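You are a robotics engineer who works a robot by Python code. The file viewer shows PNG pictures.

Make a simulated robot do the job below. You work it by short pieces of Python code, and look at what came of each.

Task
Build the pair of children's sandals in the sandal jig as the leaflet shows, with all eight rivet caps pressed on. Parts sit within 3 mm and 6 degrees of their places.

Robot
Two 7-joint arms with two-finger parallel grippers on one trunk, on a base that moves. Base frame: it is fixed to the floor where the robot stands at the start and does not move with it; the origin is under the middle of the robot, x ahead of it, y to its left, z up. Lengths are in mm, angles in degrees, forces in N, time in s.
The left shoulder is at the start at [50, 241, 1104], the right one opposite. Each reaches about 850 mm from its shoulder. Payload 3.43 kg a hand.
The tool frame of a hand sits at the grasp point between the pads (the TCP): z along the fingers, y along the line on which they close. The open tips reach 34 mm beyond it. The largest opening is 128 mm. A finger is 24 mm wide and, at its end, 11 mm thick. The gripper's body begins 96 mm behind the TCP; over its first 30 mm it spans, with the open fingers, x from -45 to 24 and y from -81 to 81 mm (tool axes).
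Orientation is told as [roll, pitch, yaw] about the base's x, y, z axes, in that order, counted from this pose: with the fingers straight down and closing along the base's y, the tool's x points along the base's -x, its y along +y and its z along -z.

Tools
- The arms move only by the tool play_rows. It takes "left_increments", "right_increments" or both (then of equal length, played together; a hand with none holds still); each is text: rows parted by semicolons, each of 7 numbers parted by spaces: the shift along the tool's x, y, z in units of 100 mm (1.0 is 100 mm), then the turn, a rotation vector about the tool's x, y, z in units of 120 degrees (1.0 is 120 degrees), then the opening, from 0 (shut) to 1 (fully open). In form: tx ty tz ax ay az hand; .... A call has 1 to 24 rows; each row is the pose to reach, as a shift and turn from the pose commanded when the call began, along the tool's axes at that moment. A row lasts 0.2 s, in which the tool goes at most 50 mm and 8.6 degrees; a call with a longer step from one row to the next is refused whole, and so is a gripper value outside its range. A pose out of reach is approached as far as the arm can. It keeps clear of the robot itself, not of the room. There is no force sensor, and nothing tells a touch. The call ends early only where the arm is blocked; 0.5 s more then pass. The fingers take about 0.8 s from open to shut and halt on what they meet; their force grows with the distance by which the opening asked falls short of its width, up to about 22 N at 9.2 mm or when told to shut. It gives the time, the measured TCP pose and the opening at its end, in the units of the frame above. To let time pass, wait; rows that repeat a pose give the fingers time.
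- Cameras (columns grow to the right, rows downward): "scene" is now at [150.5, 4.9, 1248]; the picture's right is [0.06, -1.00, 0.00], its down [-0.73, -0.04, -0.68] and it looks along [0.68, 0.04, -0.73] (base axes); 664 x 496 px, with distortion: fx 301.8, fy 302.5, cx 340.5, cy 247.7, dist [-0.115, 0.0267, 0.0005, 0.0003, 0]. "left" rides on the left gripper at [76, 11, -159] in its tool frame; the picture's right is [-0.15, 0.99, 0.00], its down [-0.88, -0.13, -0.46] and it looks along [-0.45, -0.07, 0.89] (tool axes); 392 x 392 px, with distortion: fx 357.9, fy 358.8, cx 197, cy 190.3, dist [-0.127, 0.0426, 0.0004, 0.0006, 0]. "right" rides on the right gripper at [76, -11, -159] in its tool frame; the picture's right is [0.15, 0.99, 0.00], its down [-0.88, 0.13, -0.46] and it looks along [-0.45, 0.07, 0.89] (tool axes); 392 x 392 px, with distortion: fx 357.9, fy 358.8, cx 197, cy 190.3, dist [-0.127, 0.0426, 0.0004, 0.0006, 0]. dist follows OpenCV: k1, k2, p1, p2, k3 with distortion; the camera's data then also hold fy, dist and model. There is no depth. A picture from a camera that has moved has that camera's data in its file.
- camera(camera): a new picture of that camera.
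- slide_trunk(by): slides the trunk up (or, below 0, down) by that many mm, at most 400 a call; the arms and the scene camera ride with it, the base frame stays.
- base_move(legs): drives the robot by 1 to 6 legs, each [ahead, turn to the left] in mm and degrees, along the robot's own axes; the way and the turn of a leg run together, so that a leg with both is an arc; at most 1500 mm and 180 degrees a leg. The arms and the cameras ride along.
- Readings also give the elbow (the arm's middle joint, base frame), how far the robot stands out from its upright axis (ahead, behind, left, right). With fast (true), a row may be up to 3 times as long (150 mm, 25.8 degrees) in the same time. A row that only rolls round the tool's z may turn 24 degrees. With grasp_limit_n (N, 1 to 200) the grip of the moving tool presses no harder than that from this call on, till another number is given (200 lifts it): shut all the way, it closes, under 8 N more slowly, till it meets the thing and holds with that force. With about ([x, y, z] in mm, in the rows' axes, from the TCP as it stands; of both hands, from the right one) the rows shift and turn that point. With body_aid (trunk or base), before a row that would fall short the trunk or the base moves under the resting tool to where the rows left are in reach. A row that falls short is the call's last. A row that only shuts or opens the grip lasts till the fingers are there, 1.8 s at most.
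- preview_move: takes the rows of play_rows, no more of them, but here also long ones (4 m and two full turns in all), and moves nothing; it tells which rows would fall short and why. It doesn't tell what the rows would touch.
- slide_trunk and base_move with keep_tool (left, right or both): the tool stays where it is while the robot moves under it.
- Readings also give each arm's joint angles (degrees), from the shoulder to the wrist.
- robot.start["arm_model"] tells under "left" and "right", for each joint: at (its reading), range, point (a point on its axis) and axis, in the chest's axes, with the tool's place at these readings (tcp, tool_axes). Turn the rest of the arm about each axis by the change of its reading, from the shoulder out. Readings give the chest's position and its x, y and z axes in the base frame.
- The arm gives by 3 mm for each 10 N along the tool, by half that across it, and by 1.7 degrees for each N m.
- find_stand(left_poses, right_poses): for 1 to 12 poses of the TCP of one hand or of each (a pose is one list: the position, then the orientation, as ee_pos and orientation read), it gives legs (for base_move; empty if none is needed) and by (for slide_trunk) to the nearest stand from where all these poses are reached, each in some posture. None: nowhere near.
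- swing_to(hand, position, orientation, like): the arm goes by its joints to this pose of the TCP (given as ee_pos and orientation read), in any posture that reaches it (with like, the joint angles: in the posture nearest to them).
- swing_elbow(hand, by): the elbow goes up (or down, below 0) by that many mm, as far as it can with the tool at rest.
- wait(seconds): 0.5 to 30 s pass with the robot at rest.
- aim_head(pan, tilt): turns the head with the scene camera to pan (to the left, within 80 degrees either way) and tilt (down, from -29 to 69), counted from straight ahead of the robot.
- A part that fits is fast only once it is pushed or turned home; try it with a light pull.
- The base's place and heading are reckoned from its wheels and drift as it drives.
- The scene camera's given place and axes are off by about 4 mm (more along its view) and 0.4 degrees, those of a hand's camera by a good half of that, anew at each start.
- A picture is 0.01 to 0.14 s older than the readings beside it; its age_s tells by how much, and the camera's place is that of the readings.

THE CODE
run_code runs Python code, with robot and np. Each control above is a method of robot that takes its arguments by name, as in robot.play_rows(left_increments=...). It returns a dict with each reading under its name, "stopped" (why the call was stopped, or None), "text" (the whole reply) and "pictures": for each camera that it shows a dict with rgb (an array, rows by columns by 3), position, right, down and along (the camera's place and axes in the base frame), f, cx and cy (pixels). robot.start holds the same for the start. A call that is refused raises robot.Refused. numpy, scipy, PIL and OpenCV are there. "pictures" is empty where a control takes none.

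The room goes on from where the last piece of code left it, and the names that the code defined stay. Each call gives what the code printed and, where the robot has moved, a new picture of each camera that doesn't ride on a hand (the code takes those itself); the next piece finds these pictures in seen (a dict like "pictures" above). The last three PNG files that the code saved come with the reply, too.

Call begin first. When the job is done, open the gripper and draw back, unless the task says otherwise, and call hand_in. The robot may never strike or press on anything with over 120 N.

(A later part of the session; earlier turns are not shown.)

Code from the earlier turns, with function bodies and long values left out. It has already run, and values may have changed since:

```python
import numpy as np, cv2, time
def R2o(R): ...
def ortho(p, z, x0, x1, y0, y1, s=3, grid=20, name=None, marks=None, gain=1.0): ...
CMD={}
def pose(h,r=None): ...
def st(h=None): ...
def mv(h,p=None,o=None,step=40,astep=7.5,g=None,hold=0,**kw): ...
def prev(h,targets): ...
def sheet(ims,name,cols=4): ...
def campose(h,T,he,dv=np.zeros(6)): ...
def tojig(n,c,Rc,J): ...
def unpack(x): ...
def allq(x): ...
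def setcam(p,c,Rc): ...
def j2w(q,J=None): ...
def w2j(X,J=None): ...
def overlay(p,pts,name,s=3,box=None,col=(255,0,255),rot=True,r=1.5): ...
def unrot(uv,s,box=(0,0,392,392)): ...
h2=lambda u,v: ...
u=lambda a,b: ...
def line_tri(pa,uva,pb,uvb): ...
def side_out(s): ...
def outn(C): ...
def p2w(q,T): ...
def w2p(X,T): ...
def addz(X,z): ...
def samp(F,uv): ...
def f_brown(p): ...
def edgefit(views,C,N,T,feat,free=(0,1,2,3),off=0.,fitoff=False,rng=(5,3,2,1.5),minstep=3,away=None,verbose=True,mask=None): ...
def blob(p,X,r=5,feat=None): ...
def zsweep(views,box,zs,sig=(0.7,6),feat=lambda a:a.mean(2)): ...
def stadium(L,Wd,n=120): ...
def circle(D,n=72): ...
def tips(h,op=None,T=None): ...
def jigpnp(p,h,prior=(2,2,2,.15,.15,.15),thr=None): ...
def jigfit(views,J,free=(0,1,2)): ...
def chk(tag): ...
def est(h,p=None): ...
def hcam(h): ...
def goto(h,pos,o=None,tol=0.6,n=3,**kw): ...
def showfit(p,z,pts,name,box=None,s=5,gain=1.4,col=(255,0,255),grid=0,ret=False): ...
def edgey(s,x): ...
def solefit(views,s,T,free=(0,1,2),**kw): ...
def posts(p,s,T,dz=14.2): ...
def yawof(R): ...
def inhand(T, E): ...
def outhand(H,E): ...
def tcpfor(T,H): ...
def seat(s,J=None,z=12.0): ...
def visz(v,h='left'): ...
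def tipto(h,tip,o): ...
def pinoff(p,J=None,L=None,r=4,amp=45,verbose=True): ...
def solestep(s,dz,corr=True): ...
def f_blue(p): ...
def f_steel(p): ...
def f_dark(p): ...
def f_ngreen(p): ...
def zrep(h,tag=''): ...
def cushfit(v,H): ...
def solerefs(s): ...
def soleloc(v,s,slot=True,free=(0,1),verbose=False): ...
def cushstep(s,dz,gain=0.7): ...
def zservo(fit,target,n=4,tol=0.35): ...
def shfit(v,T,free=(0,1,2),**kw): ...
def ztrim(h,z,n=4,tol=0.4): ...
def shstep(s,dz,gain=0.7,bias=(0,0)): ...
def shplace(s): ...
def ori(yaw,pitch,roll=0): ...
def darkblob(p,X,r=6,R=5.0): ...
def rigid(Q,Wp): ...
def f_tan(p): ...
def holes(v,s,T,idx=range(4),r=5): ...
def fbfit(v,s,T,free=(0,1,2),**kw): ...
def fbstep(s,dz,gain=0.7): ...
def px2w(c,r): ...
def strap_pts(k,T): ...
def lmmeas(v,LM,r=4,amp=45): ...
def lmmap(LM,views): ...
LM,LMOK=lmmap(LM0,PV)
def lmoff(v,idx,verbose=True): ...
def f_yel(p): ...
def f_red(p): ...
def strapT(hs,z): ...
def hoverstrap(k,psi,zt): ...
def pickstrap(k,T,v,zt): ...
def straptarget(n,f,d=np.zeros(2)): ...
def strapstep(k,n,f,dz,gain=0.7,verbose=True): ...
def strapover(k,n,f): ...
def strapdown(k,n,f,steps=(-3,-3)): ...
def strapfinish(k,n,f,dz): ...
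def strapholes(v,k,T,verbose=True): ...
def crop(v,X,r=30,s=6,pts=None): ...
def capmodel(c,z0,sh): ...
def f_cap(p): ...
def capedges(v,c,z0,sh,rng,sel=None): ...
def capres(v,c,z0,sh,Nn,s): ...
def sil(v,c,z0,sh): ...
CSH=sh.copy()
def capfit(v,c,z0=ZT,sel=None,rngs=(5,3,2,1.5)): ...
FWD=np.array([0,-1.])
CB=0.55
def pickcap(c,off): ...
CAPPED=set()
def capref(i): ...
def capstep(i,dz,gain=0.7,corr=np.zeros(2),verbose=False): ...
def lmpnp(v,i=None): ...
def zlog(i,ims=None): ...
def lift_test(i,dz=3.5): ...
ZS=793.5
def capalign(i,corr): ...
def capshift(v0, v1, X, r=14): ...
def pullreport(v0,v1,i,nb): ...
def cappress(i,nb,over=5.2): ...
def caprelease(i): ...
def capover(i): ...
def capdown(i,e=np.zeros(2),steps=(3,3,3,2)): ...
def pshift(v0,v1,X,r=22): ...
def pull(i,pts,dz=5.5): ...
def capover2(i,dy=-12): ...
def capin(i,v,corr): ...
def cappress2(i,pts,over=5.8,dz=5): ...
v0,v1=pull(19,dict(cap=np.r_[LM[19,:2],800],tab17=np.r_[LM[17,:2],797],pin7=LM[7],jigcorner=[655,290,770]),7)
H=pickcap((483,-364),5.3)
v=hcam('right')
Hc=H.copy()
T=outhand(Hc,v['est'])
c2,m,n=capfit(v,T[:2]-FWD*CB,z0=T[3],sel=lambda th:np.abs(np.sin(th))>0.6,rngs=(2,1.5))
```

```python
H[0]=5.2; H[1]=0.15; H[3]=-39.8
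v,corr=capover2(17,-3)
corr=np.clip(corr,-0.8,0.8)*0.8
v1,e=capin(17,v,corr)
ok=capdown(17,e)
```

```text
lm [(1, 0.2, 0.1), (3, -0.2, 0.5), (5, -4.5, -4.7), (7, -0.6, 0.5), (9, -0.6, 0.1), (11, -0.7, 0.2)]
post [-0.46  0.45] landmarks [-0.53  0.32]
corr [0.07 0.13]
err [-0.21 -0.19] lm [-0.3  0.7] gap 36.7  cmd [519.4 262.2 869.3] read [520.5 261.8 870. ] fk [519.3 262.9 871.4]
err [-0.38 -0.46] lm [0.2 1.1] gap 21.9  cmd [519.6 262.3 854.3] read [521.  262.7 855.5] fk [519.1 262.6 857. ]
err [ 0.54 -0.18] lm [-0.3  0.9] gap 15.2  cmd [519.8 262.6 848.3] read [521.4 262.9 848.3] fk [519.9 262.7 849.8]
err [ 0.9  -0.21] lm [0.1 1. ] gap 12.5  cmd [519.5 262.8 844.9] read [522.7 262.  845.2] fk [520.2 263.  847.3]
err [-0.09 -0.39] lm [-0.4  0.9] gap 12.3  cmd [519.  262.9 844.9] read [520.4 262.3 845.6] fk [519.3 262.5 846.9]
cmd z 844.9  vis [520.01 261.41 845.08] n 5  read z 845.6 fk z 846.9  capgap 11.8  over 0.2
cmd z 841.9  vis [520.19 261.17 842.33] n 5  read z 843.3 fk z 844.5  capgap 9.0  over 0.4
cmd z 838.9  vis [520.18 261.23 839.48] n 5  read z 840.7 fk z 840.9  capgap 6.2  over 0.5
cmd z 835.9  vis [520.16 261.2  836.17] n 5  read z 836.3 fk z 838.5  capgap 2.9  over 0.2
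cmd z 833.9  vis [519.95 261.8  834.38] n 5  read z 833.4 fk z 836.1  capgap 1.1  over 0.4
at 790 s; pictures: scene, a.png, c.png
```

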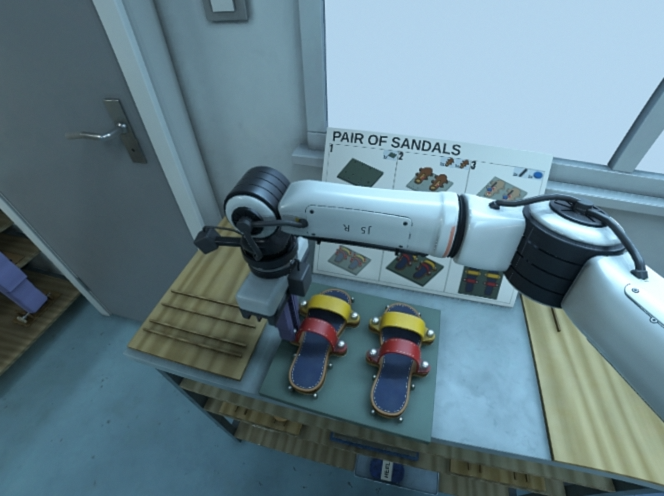

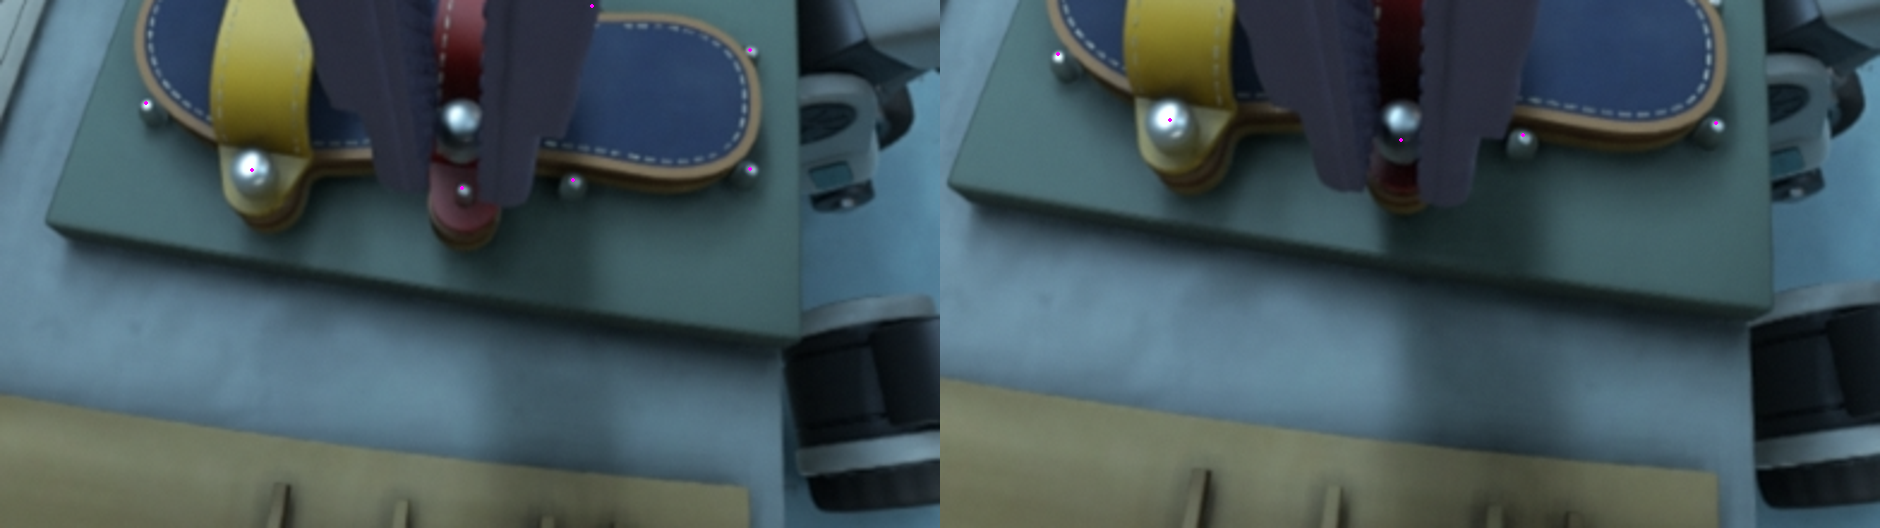

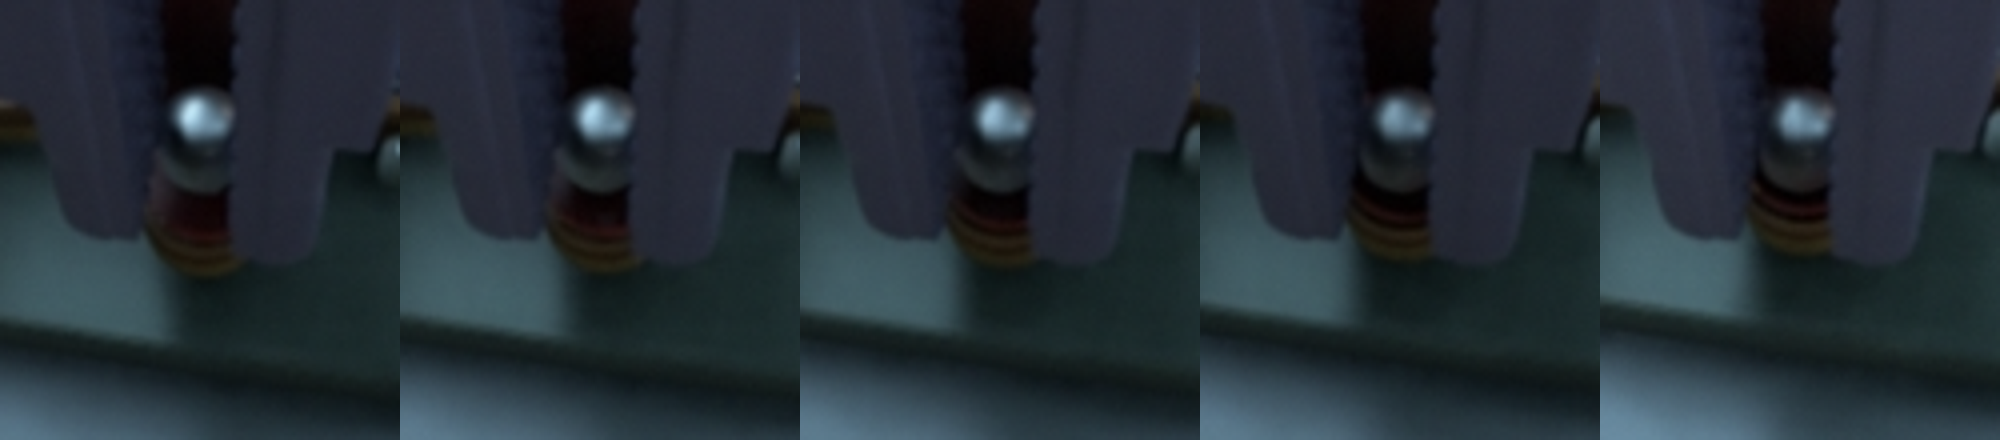

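```python
v0,v1=cappress2(17,dict(cap=np.r_[LM[17,:2],800],cap19=np.r_[LM[19,:2],800],heel=[462,232,790],pin3=LM[3],pin11=LM[11],jigcorner=[655,290,770]),dz=5.5,over=5.3)
```

```text
cmd z 833.9  vis [519.95 261.82 834.4 ] n 5  read z 833.4 fk z 836.1  capgap 1.1  over 0.5
cmd z 831.3  vis [519.74 261.59 833.71] n 5  read z 834.6 fk z 835.2  capgap 0.4  over 2.4
cmd z 828.0  vis [520.01 261.75 833.71] n 5  read z 834.6 fk z 833.7  capgap 0.4  over 5.7
cmd z 833.4  vis [520.03 261.02 834.37] n 5  read z 834.0 fk z 834.7  capgap 1.1  over 1.0
read rise 3.8
cap ([0.2, 0.0], 0.99)
cap19 ([-0.2, -0.8], 1.0)
heel ([0.0, 0.0], 0.99)
pin3 ([-1.8, -3.2], 0.98)
pin11 ([2.2, -2.8], 0.9)
Traceback (most recent call last):
  File "code138", line 1, in <module>
    v0,v1=cappress2(17,dict(cap=np.r_[LM[17,:2],800],cap19=np.r_[LM[19,:2],800],heel=[462,232,790],pin3=LM[3],pin11=LM[11],jigcorner=[655,290,770]),dz=5.5,over=5.3)
          ~~~~~~~~~^^^^^^^^^^^^^^^^^^^^^^^^^^^^^^^^^^^^^^^^^^^^^^^^^^^^^^^^^^^^^^^^^^^^^^^^^^^^^^^^^^^^^^^^^^^^^^^^^^^^^^^^^^^^^^^^^^^^^^^^^^^^^^^^^^^^^^^^^^^^^^^^^
  File "code117", line 6, in cappress2
    v0,v1=pull(i,pts,dz); ims.append(v1)
          ~~~~^^^^^^^^^^
  File "code113", line 9, in pull
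    for k,X in pts.items(): print(k,pshift(v0,v1,X))
                                    ~~~~~~^^^^^^^^^
  File "code113", line 4, in pshift
    m=35; res=cv2.matchTemplate(b,a[m:-m,m:-m],cv2.TM_CCOEFF_NORMED); k=np.unravel_index(res.argmax(),res.shape)
              ~~~~~~~~~~~~~~~~~^^^^^^^^^^^^^^^^^^^^^^^^^^^^^^^^^^^^^
cv2.error: OpenCV(4.12.0) /io/opencv/modules/imgproc/src/templmatch.cpp:587: error: (-215:Assertion failed) corr.rows <= img.rows + templ.rows - 1 && corr.cols <= img.cols + templ.cols - 1 in function 'crossCorr'
at 794 s; pictures: scene
```

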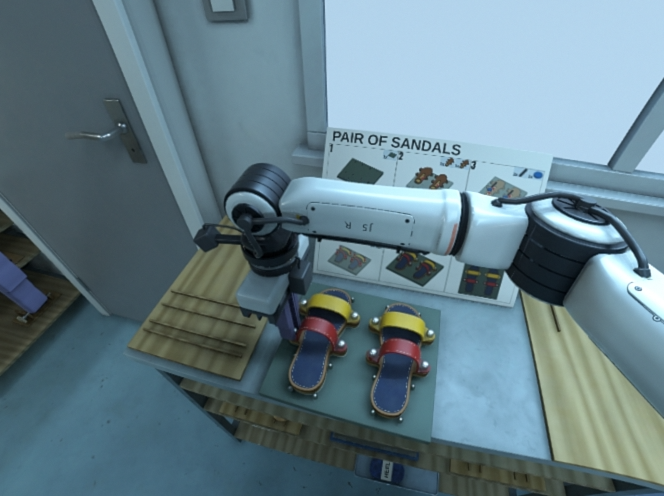

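```python
mv('right',np.r_[CMD['right'][0][:2],832.8],step=2,hold=1); zlog(17)
v=caprelease(17); overlay(v,LM,'a.png',3,(0,0,392,250)); print(CAPPED)
```

```text
cmd z 832.8  vis [519.41 261.06 834.33] n 5  read z 835.5 fk z 834.4  capgap 1.0  over 1.5
lm [(1, 0.9, 0.5), (3, 0.6, 0.7), (9, 0.4, 0.5), (11, 0.4, 0.6)]
{12, 13, 14, 15, 16, 17, 18, 19}
at 798 s; pictures: scene, a.png
```

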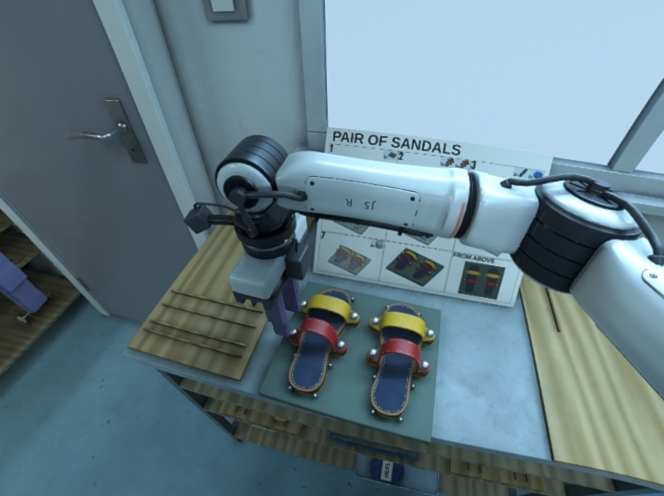

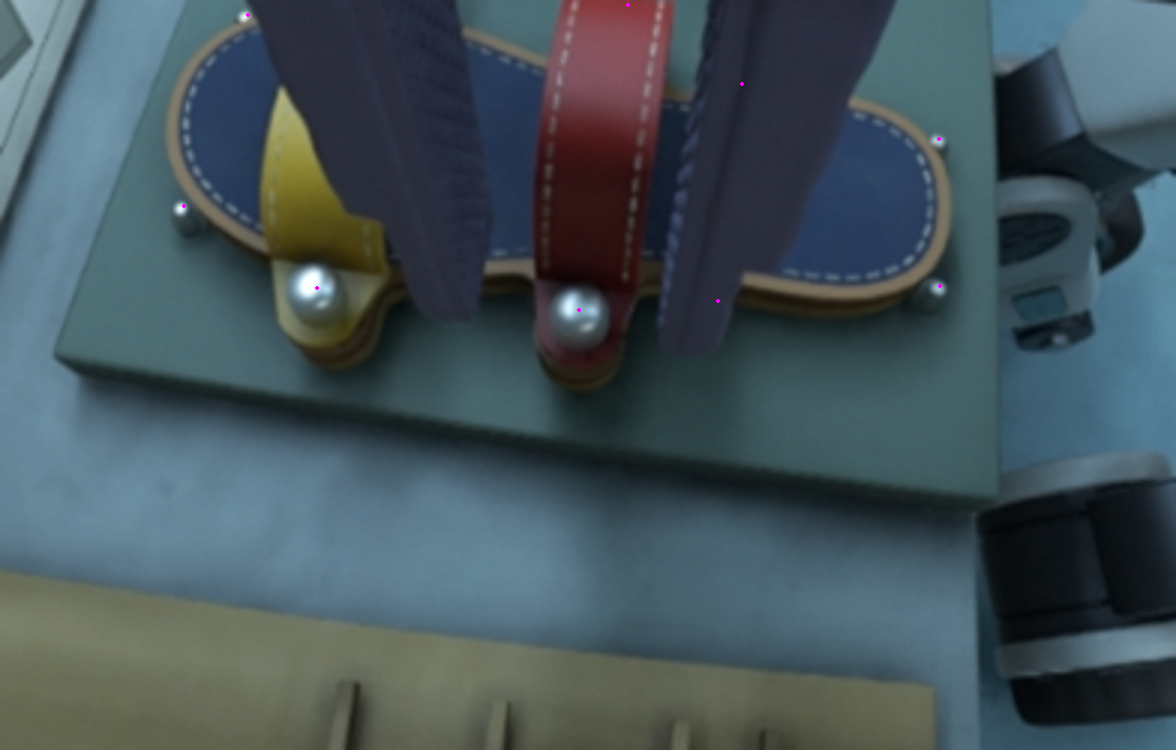

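```python
mv('right',np.r_[CMD['right'][0][:2],915],step=20)
VF=[]
for p in ([535,245,915],[535,190,915],[535,130,915],[535,70,915],[535,10,915]):
    mv('right',p,[0,0,-90],step=30,g=1.0,hold=3); v=hcam('right'); VF.append(v); print(lmoff(v,list(range(12))).round(2))
sheet([overlay(q,None,None,2.4,(0,0,392,290)) for q in (VF[0],VF[1],VF[3],VF[4])],'a.png',2)
```

```text
lm [(0, 0.9, 0.7), (1, 0.3, 0.6), (3, 0.1, 0.6), (4, 0.3, 0.9), (5, 0.3, 0.4), (7, 0.1, 0.5), (8, 0.1, 0.6), (11, 0.4, 0.2)]
[0.32 0.57]
lm [(0, -0.0, 1.1), (1, -0.0, 1.2), (2, 0.5, 0.6), (3, -0.2, 1.0), (4, -0.0, 1.4), (5, 0.1, 1.2), (6, -0.1, 1.1), (7, 0.1, 0.7), (8, 0.2, 1.4), (9, 0.5, 1.0), (10, 0.3, 1.0), (11, 0.4, 0.8)]
[0.13 1.05]
lm [(0, -0.7, 0.0), (1, -0.7, -0.1), (2, -0.6, -0.3), (4, -0.5, -0.2), (5, -0.3, -0.3), (6, -0.7, -0.4), (9, -0.1, -0.5)]
[-0.52 -0.24]
lm [(0, -1.4, 0.1), (2, -1.3, 0.0), (4, -1.3, -0.0), (6, -1.4, 0.1), (8, -1.1, 0.1), (10, -1.1, 0.1)]
[-1.27  0.07]
lm [(2, -0.7, 0.1), (6, -0.9, 0.1), (10, -0.6, -0.0)]
[-0.74  0.04]
at 804 s; pictures: scene, a.png
```

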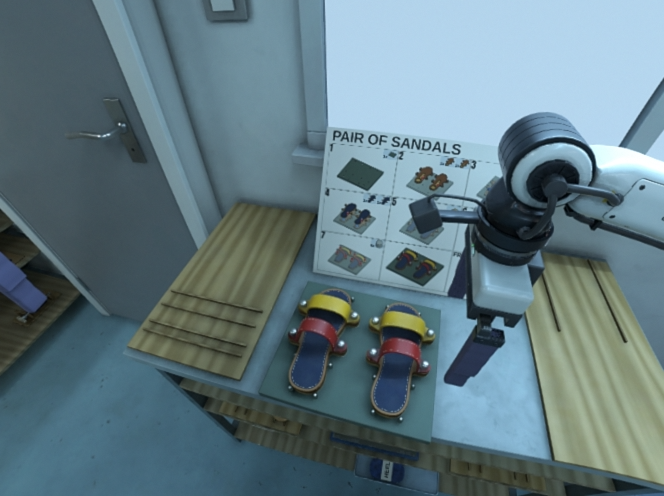

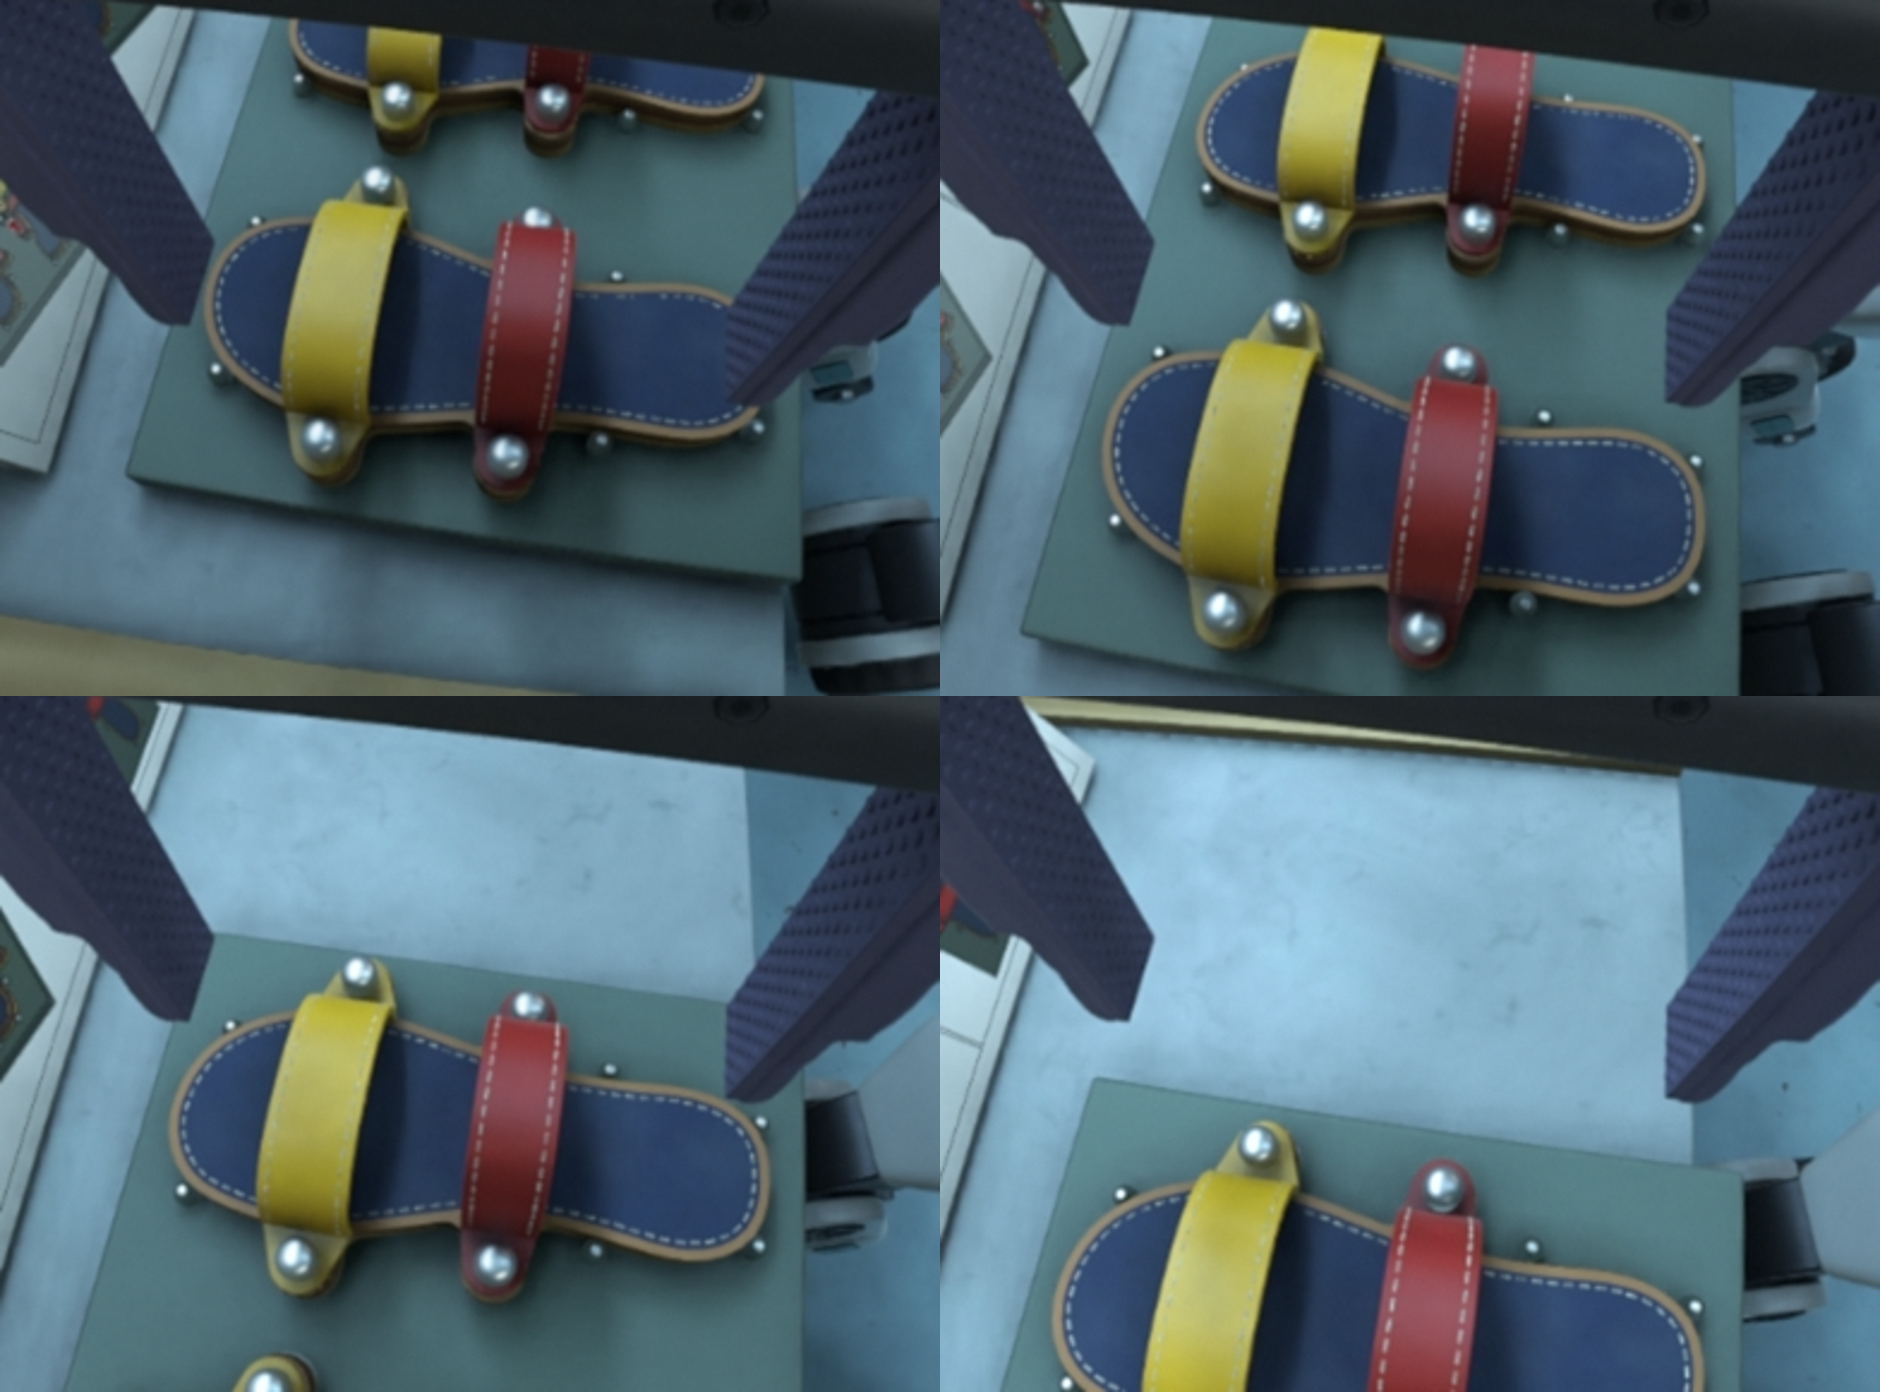

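```python
import copy
VC=[]
for v in VF:
    d=lmoff(v,list(range(12)),False); q=dict(v); q['position']=np.array(v['position'])-np.r_[d,0]; VC.append(q)
zs=np.arange(778,800,0.25)
print('L toe',zsweep(VC[0:3],(605,645,184,232),zs),'L heel',zsweep(VC[1:3],(440,490,190,232),zs))
print('R toe',zsweep(VC[1:5],(605,645,58,106),zs),'R heel',zsweep(VC[1:5],(440,490,58,100),zs))
vis={12:(1,2,3),14:(1,2,3),13:(4,),15:(3,4),16:(1,2),18:(1,2),17:(0,1),19:(0,1)}
ims=[]
for i,ks in vis.items():
    out=[]
    for k in ks:
        c,m,n=capfit(VC[k],LM[i,:2],z0=ZS,rngs=(3,2,1.5)); out.append((c-LM[i,:2]).round(1).tolist())
    print(i,out)
a=ortho(VC[1],790,410,670,140,290,s=4); b=ortho(VC[3],790,410,670,0,150,s=4)
from PIL import Image
Image.fromarray(np.hstack([a,b]).astype(np.uint8)).save('b.png')
```

```text
L toe (778.0, np.float64(0.73)) L heel (791.0, np.float64(0.19))
R toe (791.2, np.float64(0.8)) R heel (791.5, np.float64(0.47))
12 [[-1.0, -0.1], [-0.7, 0.3], [0.3, 0.8]]
14 [[-0.4, -0.2], [-0.4, 0.3], [-0.3, 0.5]]
13 [[0.0, 1.4]]
15 [[0.1, 1.0], [0.4, 0.6]]
16 [[-0.2, -2.2], [0.0, -2.3]]
18 [[-0.4, 2.3], [0.2, 1.1]]
17 [[0.0, 0.0], [1.1, 0.5]]
19 [[-0.4, -0.0], [-0.5, 0.1]]
at 804 s; pictures: b.png
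```

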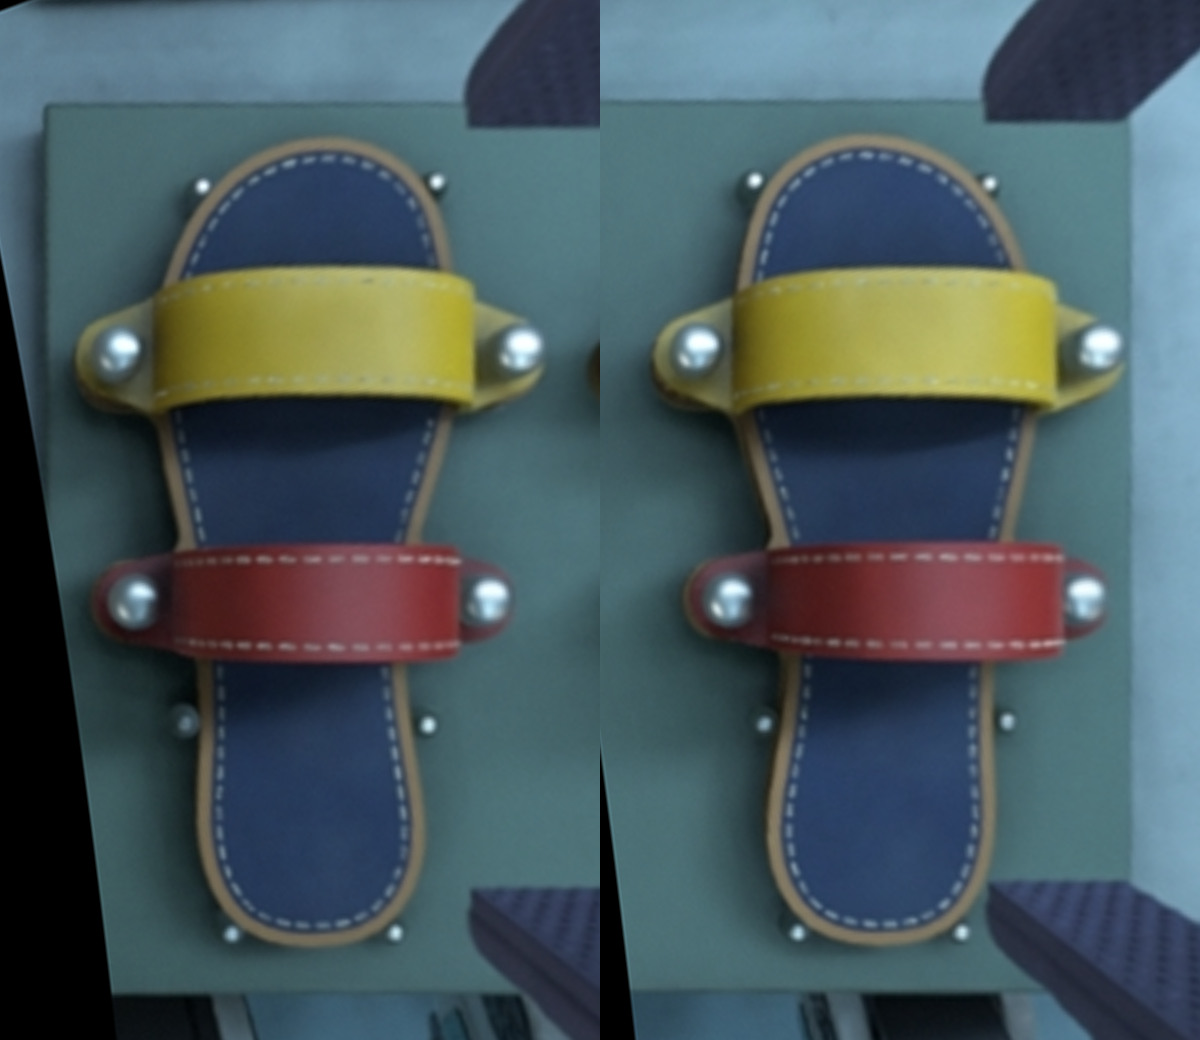

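```python
print('L toe',zsweep(VC[0:2],(612,642,190,228),zs),'L heel',zsweep(VC[0:2],(472,495,186,236),zs),'L mid',zsweep(VC[0:2],(545,560,182,245),zs))
print('R toe',zsweep(VC[2:5],(612,642,62,100),zs),'R heel',zsweep(VC[2:5],(472,495,54,104),zs),'R mid',zsweep(VC[2:5],(545,560,45,108),zs))
for yaw,pit in ((90,-45),(90,45),(-90,45),(-90,-45)):
    R=ori(yaw,pit); print(yaw,pit,'z',R[:,2].round(2),'x',R[:,0].round(2))
```

```text
L toe (779.8, np.float64(0.69)) L heel (791.5, np.float64(0.82)) L mid (792.2, np.float64(0.98))
R toe (790.2, np.float64(0.82)) R heel (793.0, np.float64(0.63)) R mid (793.2, np.float64(0.68))
90 -45 z [ 0.    0.71 -0.71] x [-0.   -0.71 -0.71]
90 45 z [-0.   -0.71 -0.71] x [-0.   -0.71  0.71]
-90 45 z [-0.    0.71 -0.71] x [-0.    0.71  0.71]
-90 -45 z [ 0.   -0.71 -0.71] x [-0.    0.71 -0.71]
at 804 s; pictures: none, as the robot has not moved
```

```python
from PIL import Image
Image.fromarray(np.hstack([ortho(q,791,595,660,170,250,s=7) for q in VC[0:3]]).astype(np.uint8)).save('a.png')
R=ori(-90,45); o=R2o(R); print(o)
print(prev('right',[([535,-20,915],o),([535,-40,862],o)]))
R=ori(-90,60); o60=R2o(R); print(o60, prev('right',[([535,-20,915],o60),([535,-50,850],o60)]))
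```

```text
[  0.  45. -90.]
every row is in reach
[  0.  60. -90.] every row is in reach
at 804 s; pictures: scene, a.png
```

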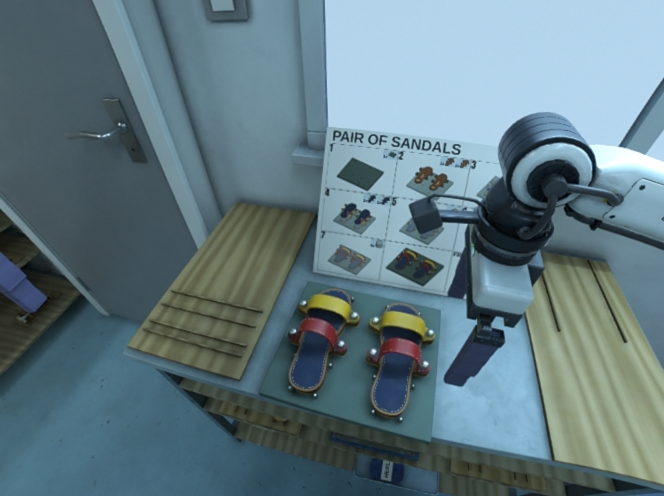

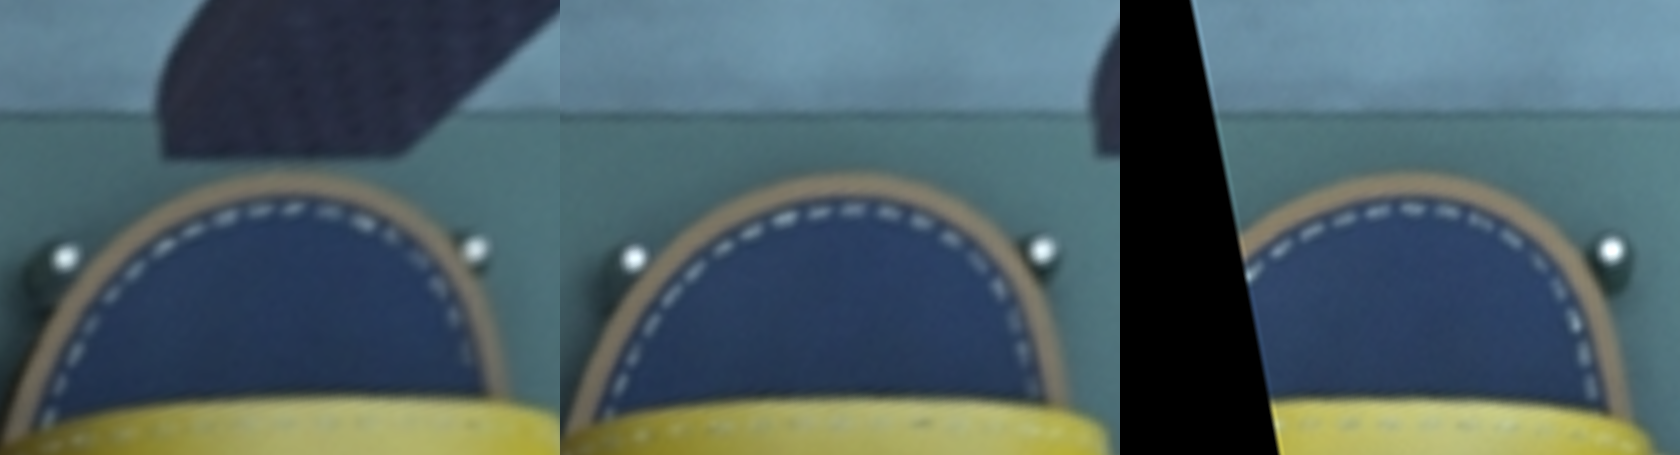

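```python
mv('right',[535,-40,915],[0,0,-90],step=25)
mv('right',[535,-60,890],[0,65,-90],step=25,astep=6)
mv('right',[535,-75,845],[0,75,-90],step=15,astep=4,hold=2)
v=hcam('right'); overlay(v,None,'a.png',4,(0,0,392,280)); st('right')
```

```text
right t 808.7 [536.4, -75.5, 845.4] [0.5, 75.0, -89.3] open 128.0 err [ 1.4 -0.5  0.4] [ 0.  -0.1  0.2] J [41.5, 84.6, -80.6, 106.6, -6.2, 49.1, -124.5]
at 809 s; pictures: scene, a.png
```

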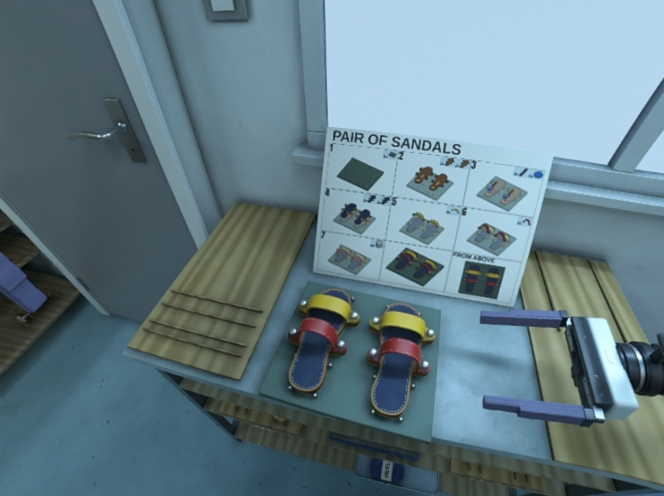

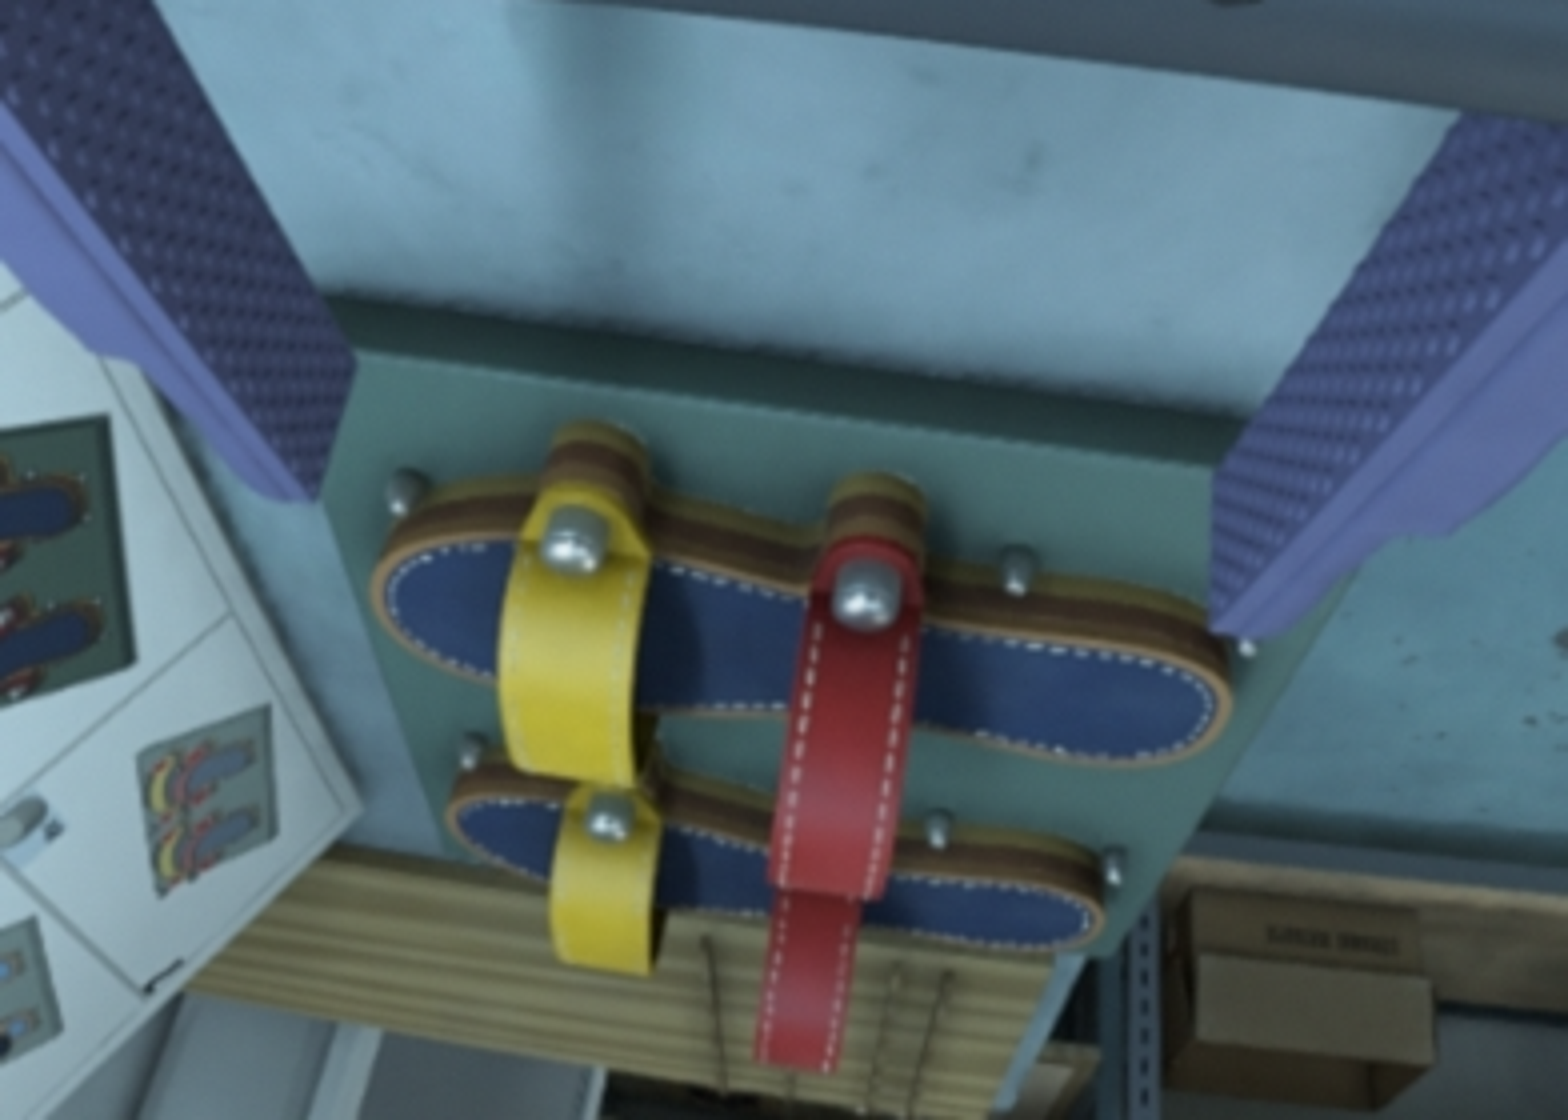

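```python
mv('right',[535,-60,890],[0,65,-90],step=15,astep=4)
mv('right',[535,-40,925],[0,0,-90],step=25,astep=6,hold=1)
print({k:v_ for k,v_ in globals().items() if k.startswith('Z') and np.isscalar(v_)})
for k in ('JIG','jig','JG','J0','JP'):
    if k in globals(): print(k,globals()[k])
print(prev('right',[([534,310,925],[0,0,-90]),([534,310,802],[0,0,-90]),([534,260,802],[0,0,-90])]))
print(prev('left',[([480,450,980],[0,0,-45]),([534,310,925],[0,0,-90]),([534,310,802],[0,0,-90]),([534,260,802],[0,0,-90])]))
ortho(VC[0],760,400,720,200,400,s=4,name='a.png')
```

```text
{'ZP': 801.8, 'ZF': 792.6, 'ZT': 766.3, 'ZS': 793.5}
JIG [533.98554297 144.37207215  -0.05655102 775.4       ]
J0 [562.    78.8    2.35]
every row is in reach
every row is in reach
at 813 s; pictures: scene, a.png
```

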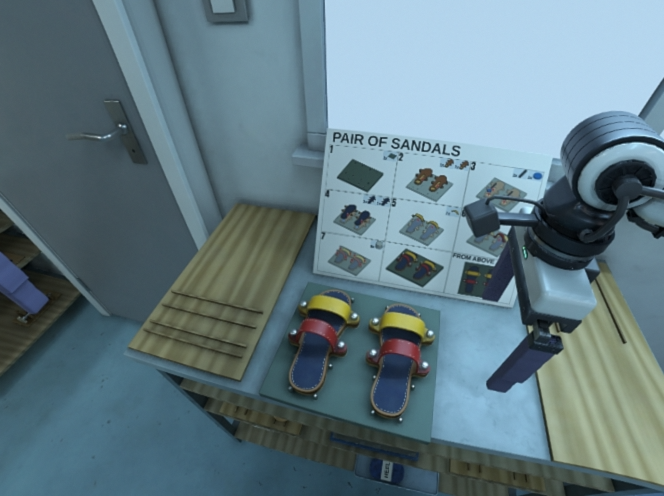

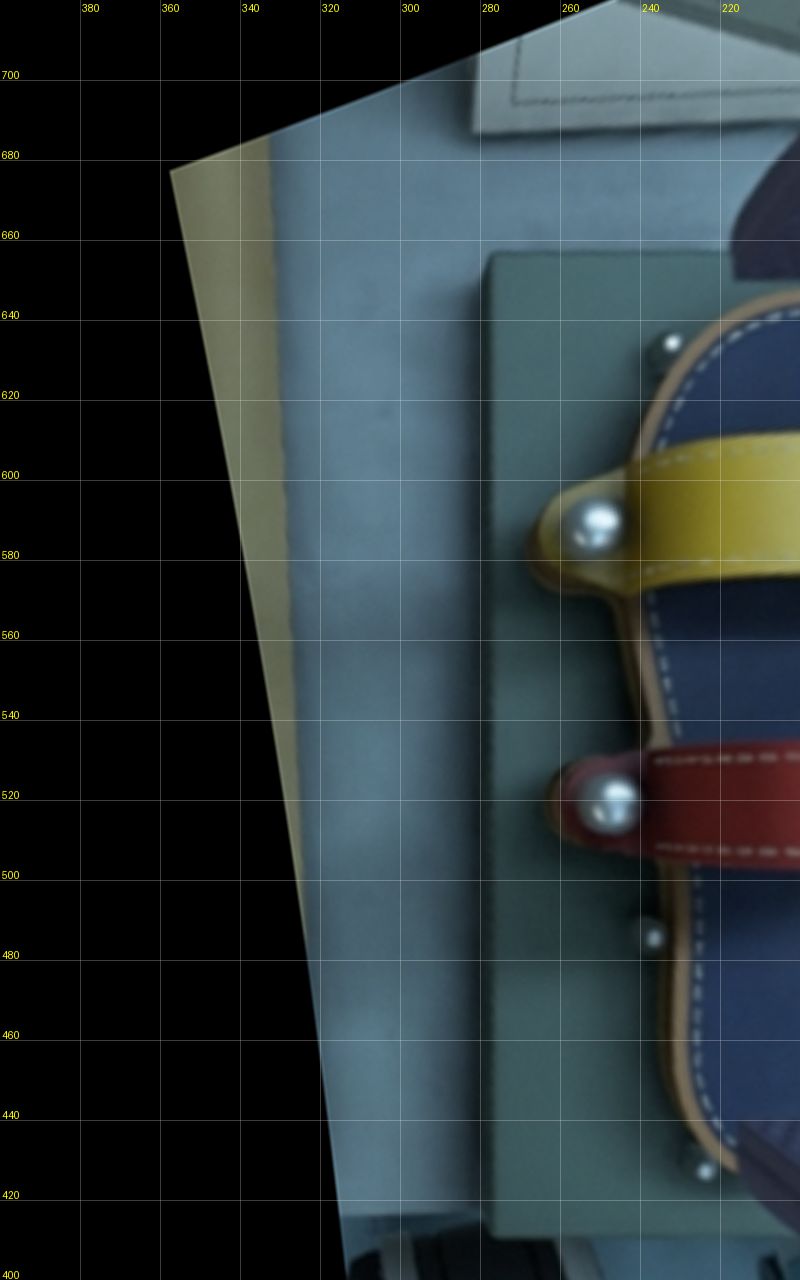

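```python
mv('right',[534,299,925],[0,0,-90],step=35,g=1.0,hold=1)
mv('right',[534,299,830],step=15,hold=2)
v=hcam('right'); print(v['est'][0].round(1),lmoff(v,list(range(12))).round(2)); zrep('right')
E=np.array([[x,279.4,775.4] for x in np.arange(420,655,10.)])
overlay(v,np.r_[E,[[534+s*64,299+t*12,763] for s in (-1,1) for t in (-1,1)]],'a.png',3,(0,0,392,290))
```

```text
lm [(3, 1.4, 1.0), (7, 1.1, 1.2)]
[534.9 299.4 831.2] [1.26 1.09]
 cmd [534. 299. 830.] read [535.  299.5 832.1] fk [535.6 299.2 830.9]
at 817 s; pictures: scene, a.png
```

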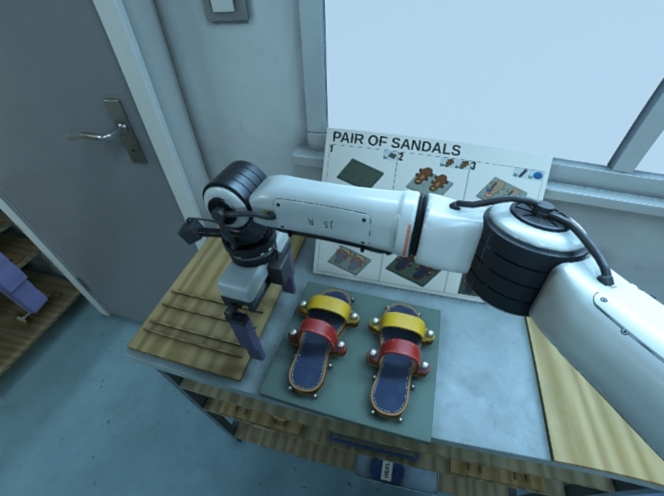

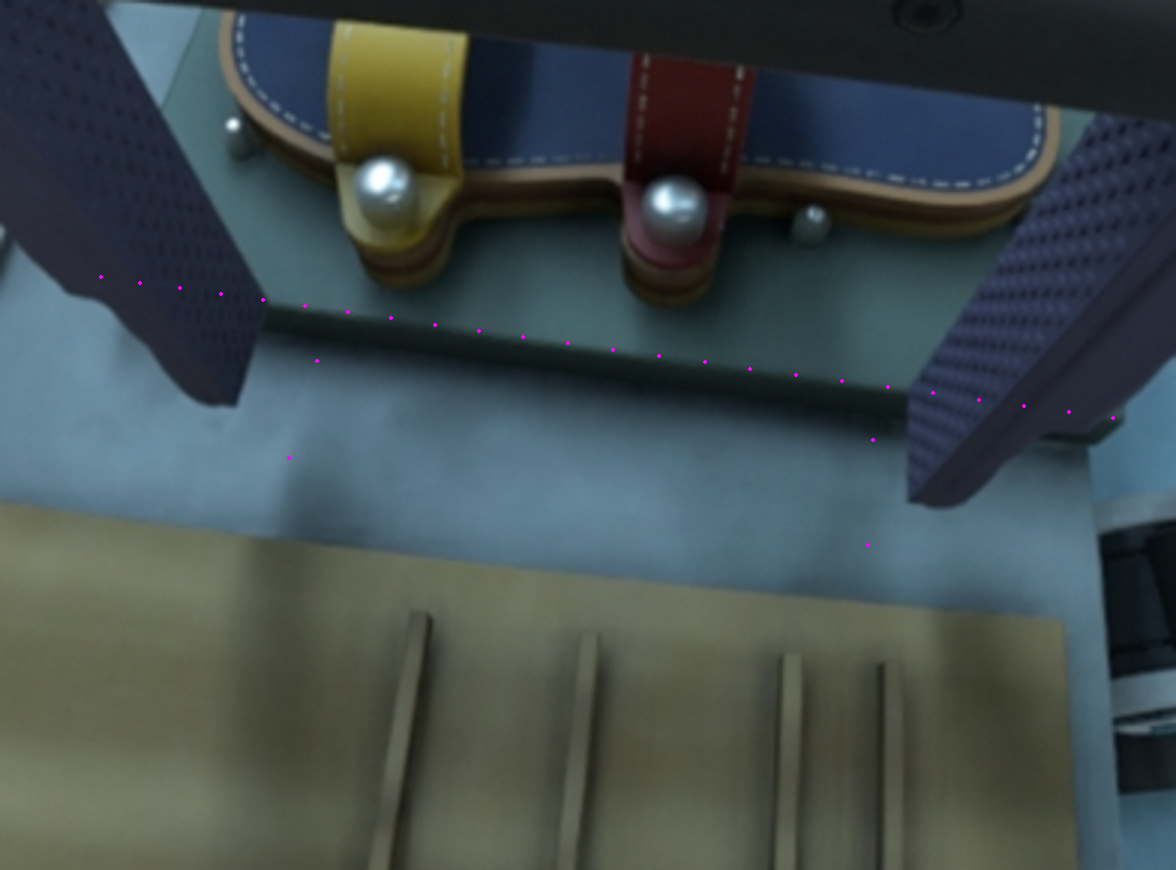

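```python
mv('right',[534,299,803.3],step=8,hold=2); zrep('right')
v0=hcam('right'); print(lmmeas(v0,LM[[3,7]],amp=20).round(1))
ims=[v0]
for y in (293,290,287):
    mv('right',[534,y,803.3],step=2,hold=2); v=hcam('right'); ims.append(v); zrep('right'); print(lmmeas(v,LM[[3,7]],r=8,amp=20).round(1), pose('right')[1] if False else '')
sheet([overlay(q,E,None,2.4,(0,40,392,270)) for q in ims],'a.png',2)
```

```text
cmd [534.  299.  803.3] read [534.3 298.2 804.2] fk [535.4 298.3 803.6]
[[0.6 1.3]
 [0.2 1.6]]
 cmd [534.  293.  803.3] read [535.7 292.1 803.8] fk [536.9 293.2 803.6]
[[0.9 0.9]
 [0.6 1.2]] 
 cmd [534.  290.  803.3] read [534.1 292.  802.7] fk [535.3 291.2 804.5]
[[0.4 0.8]
 [0.3 0.9]] 
 cmd [534.  287.  803.3] read [534.1 291.7 802.8] fk [535.  290.8 804.3]
[[-0.   0.5]
 [ 0.   0.4]]
at 821 s; pictures: scene, a.png
```

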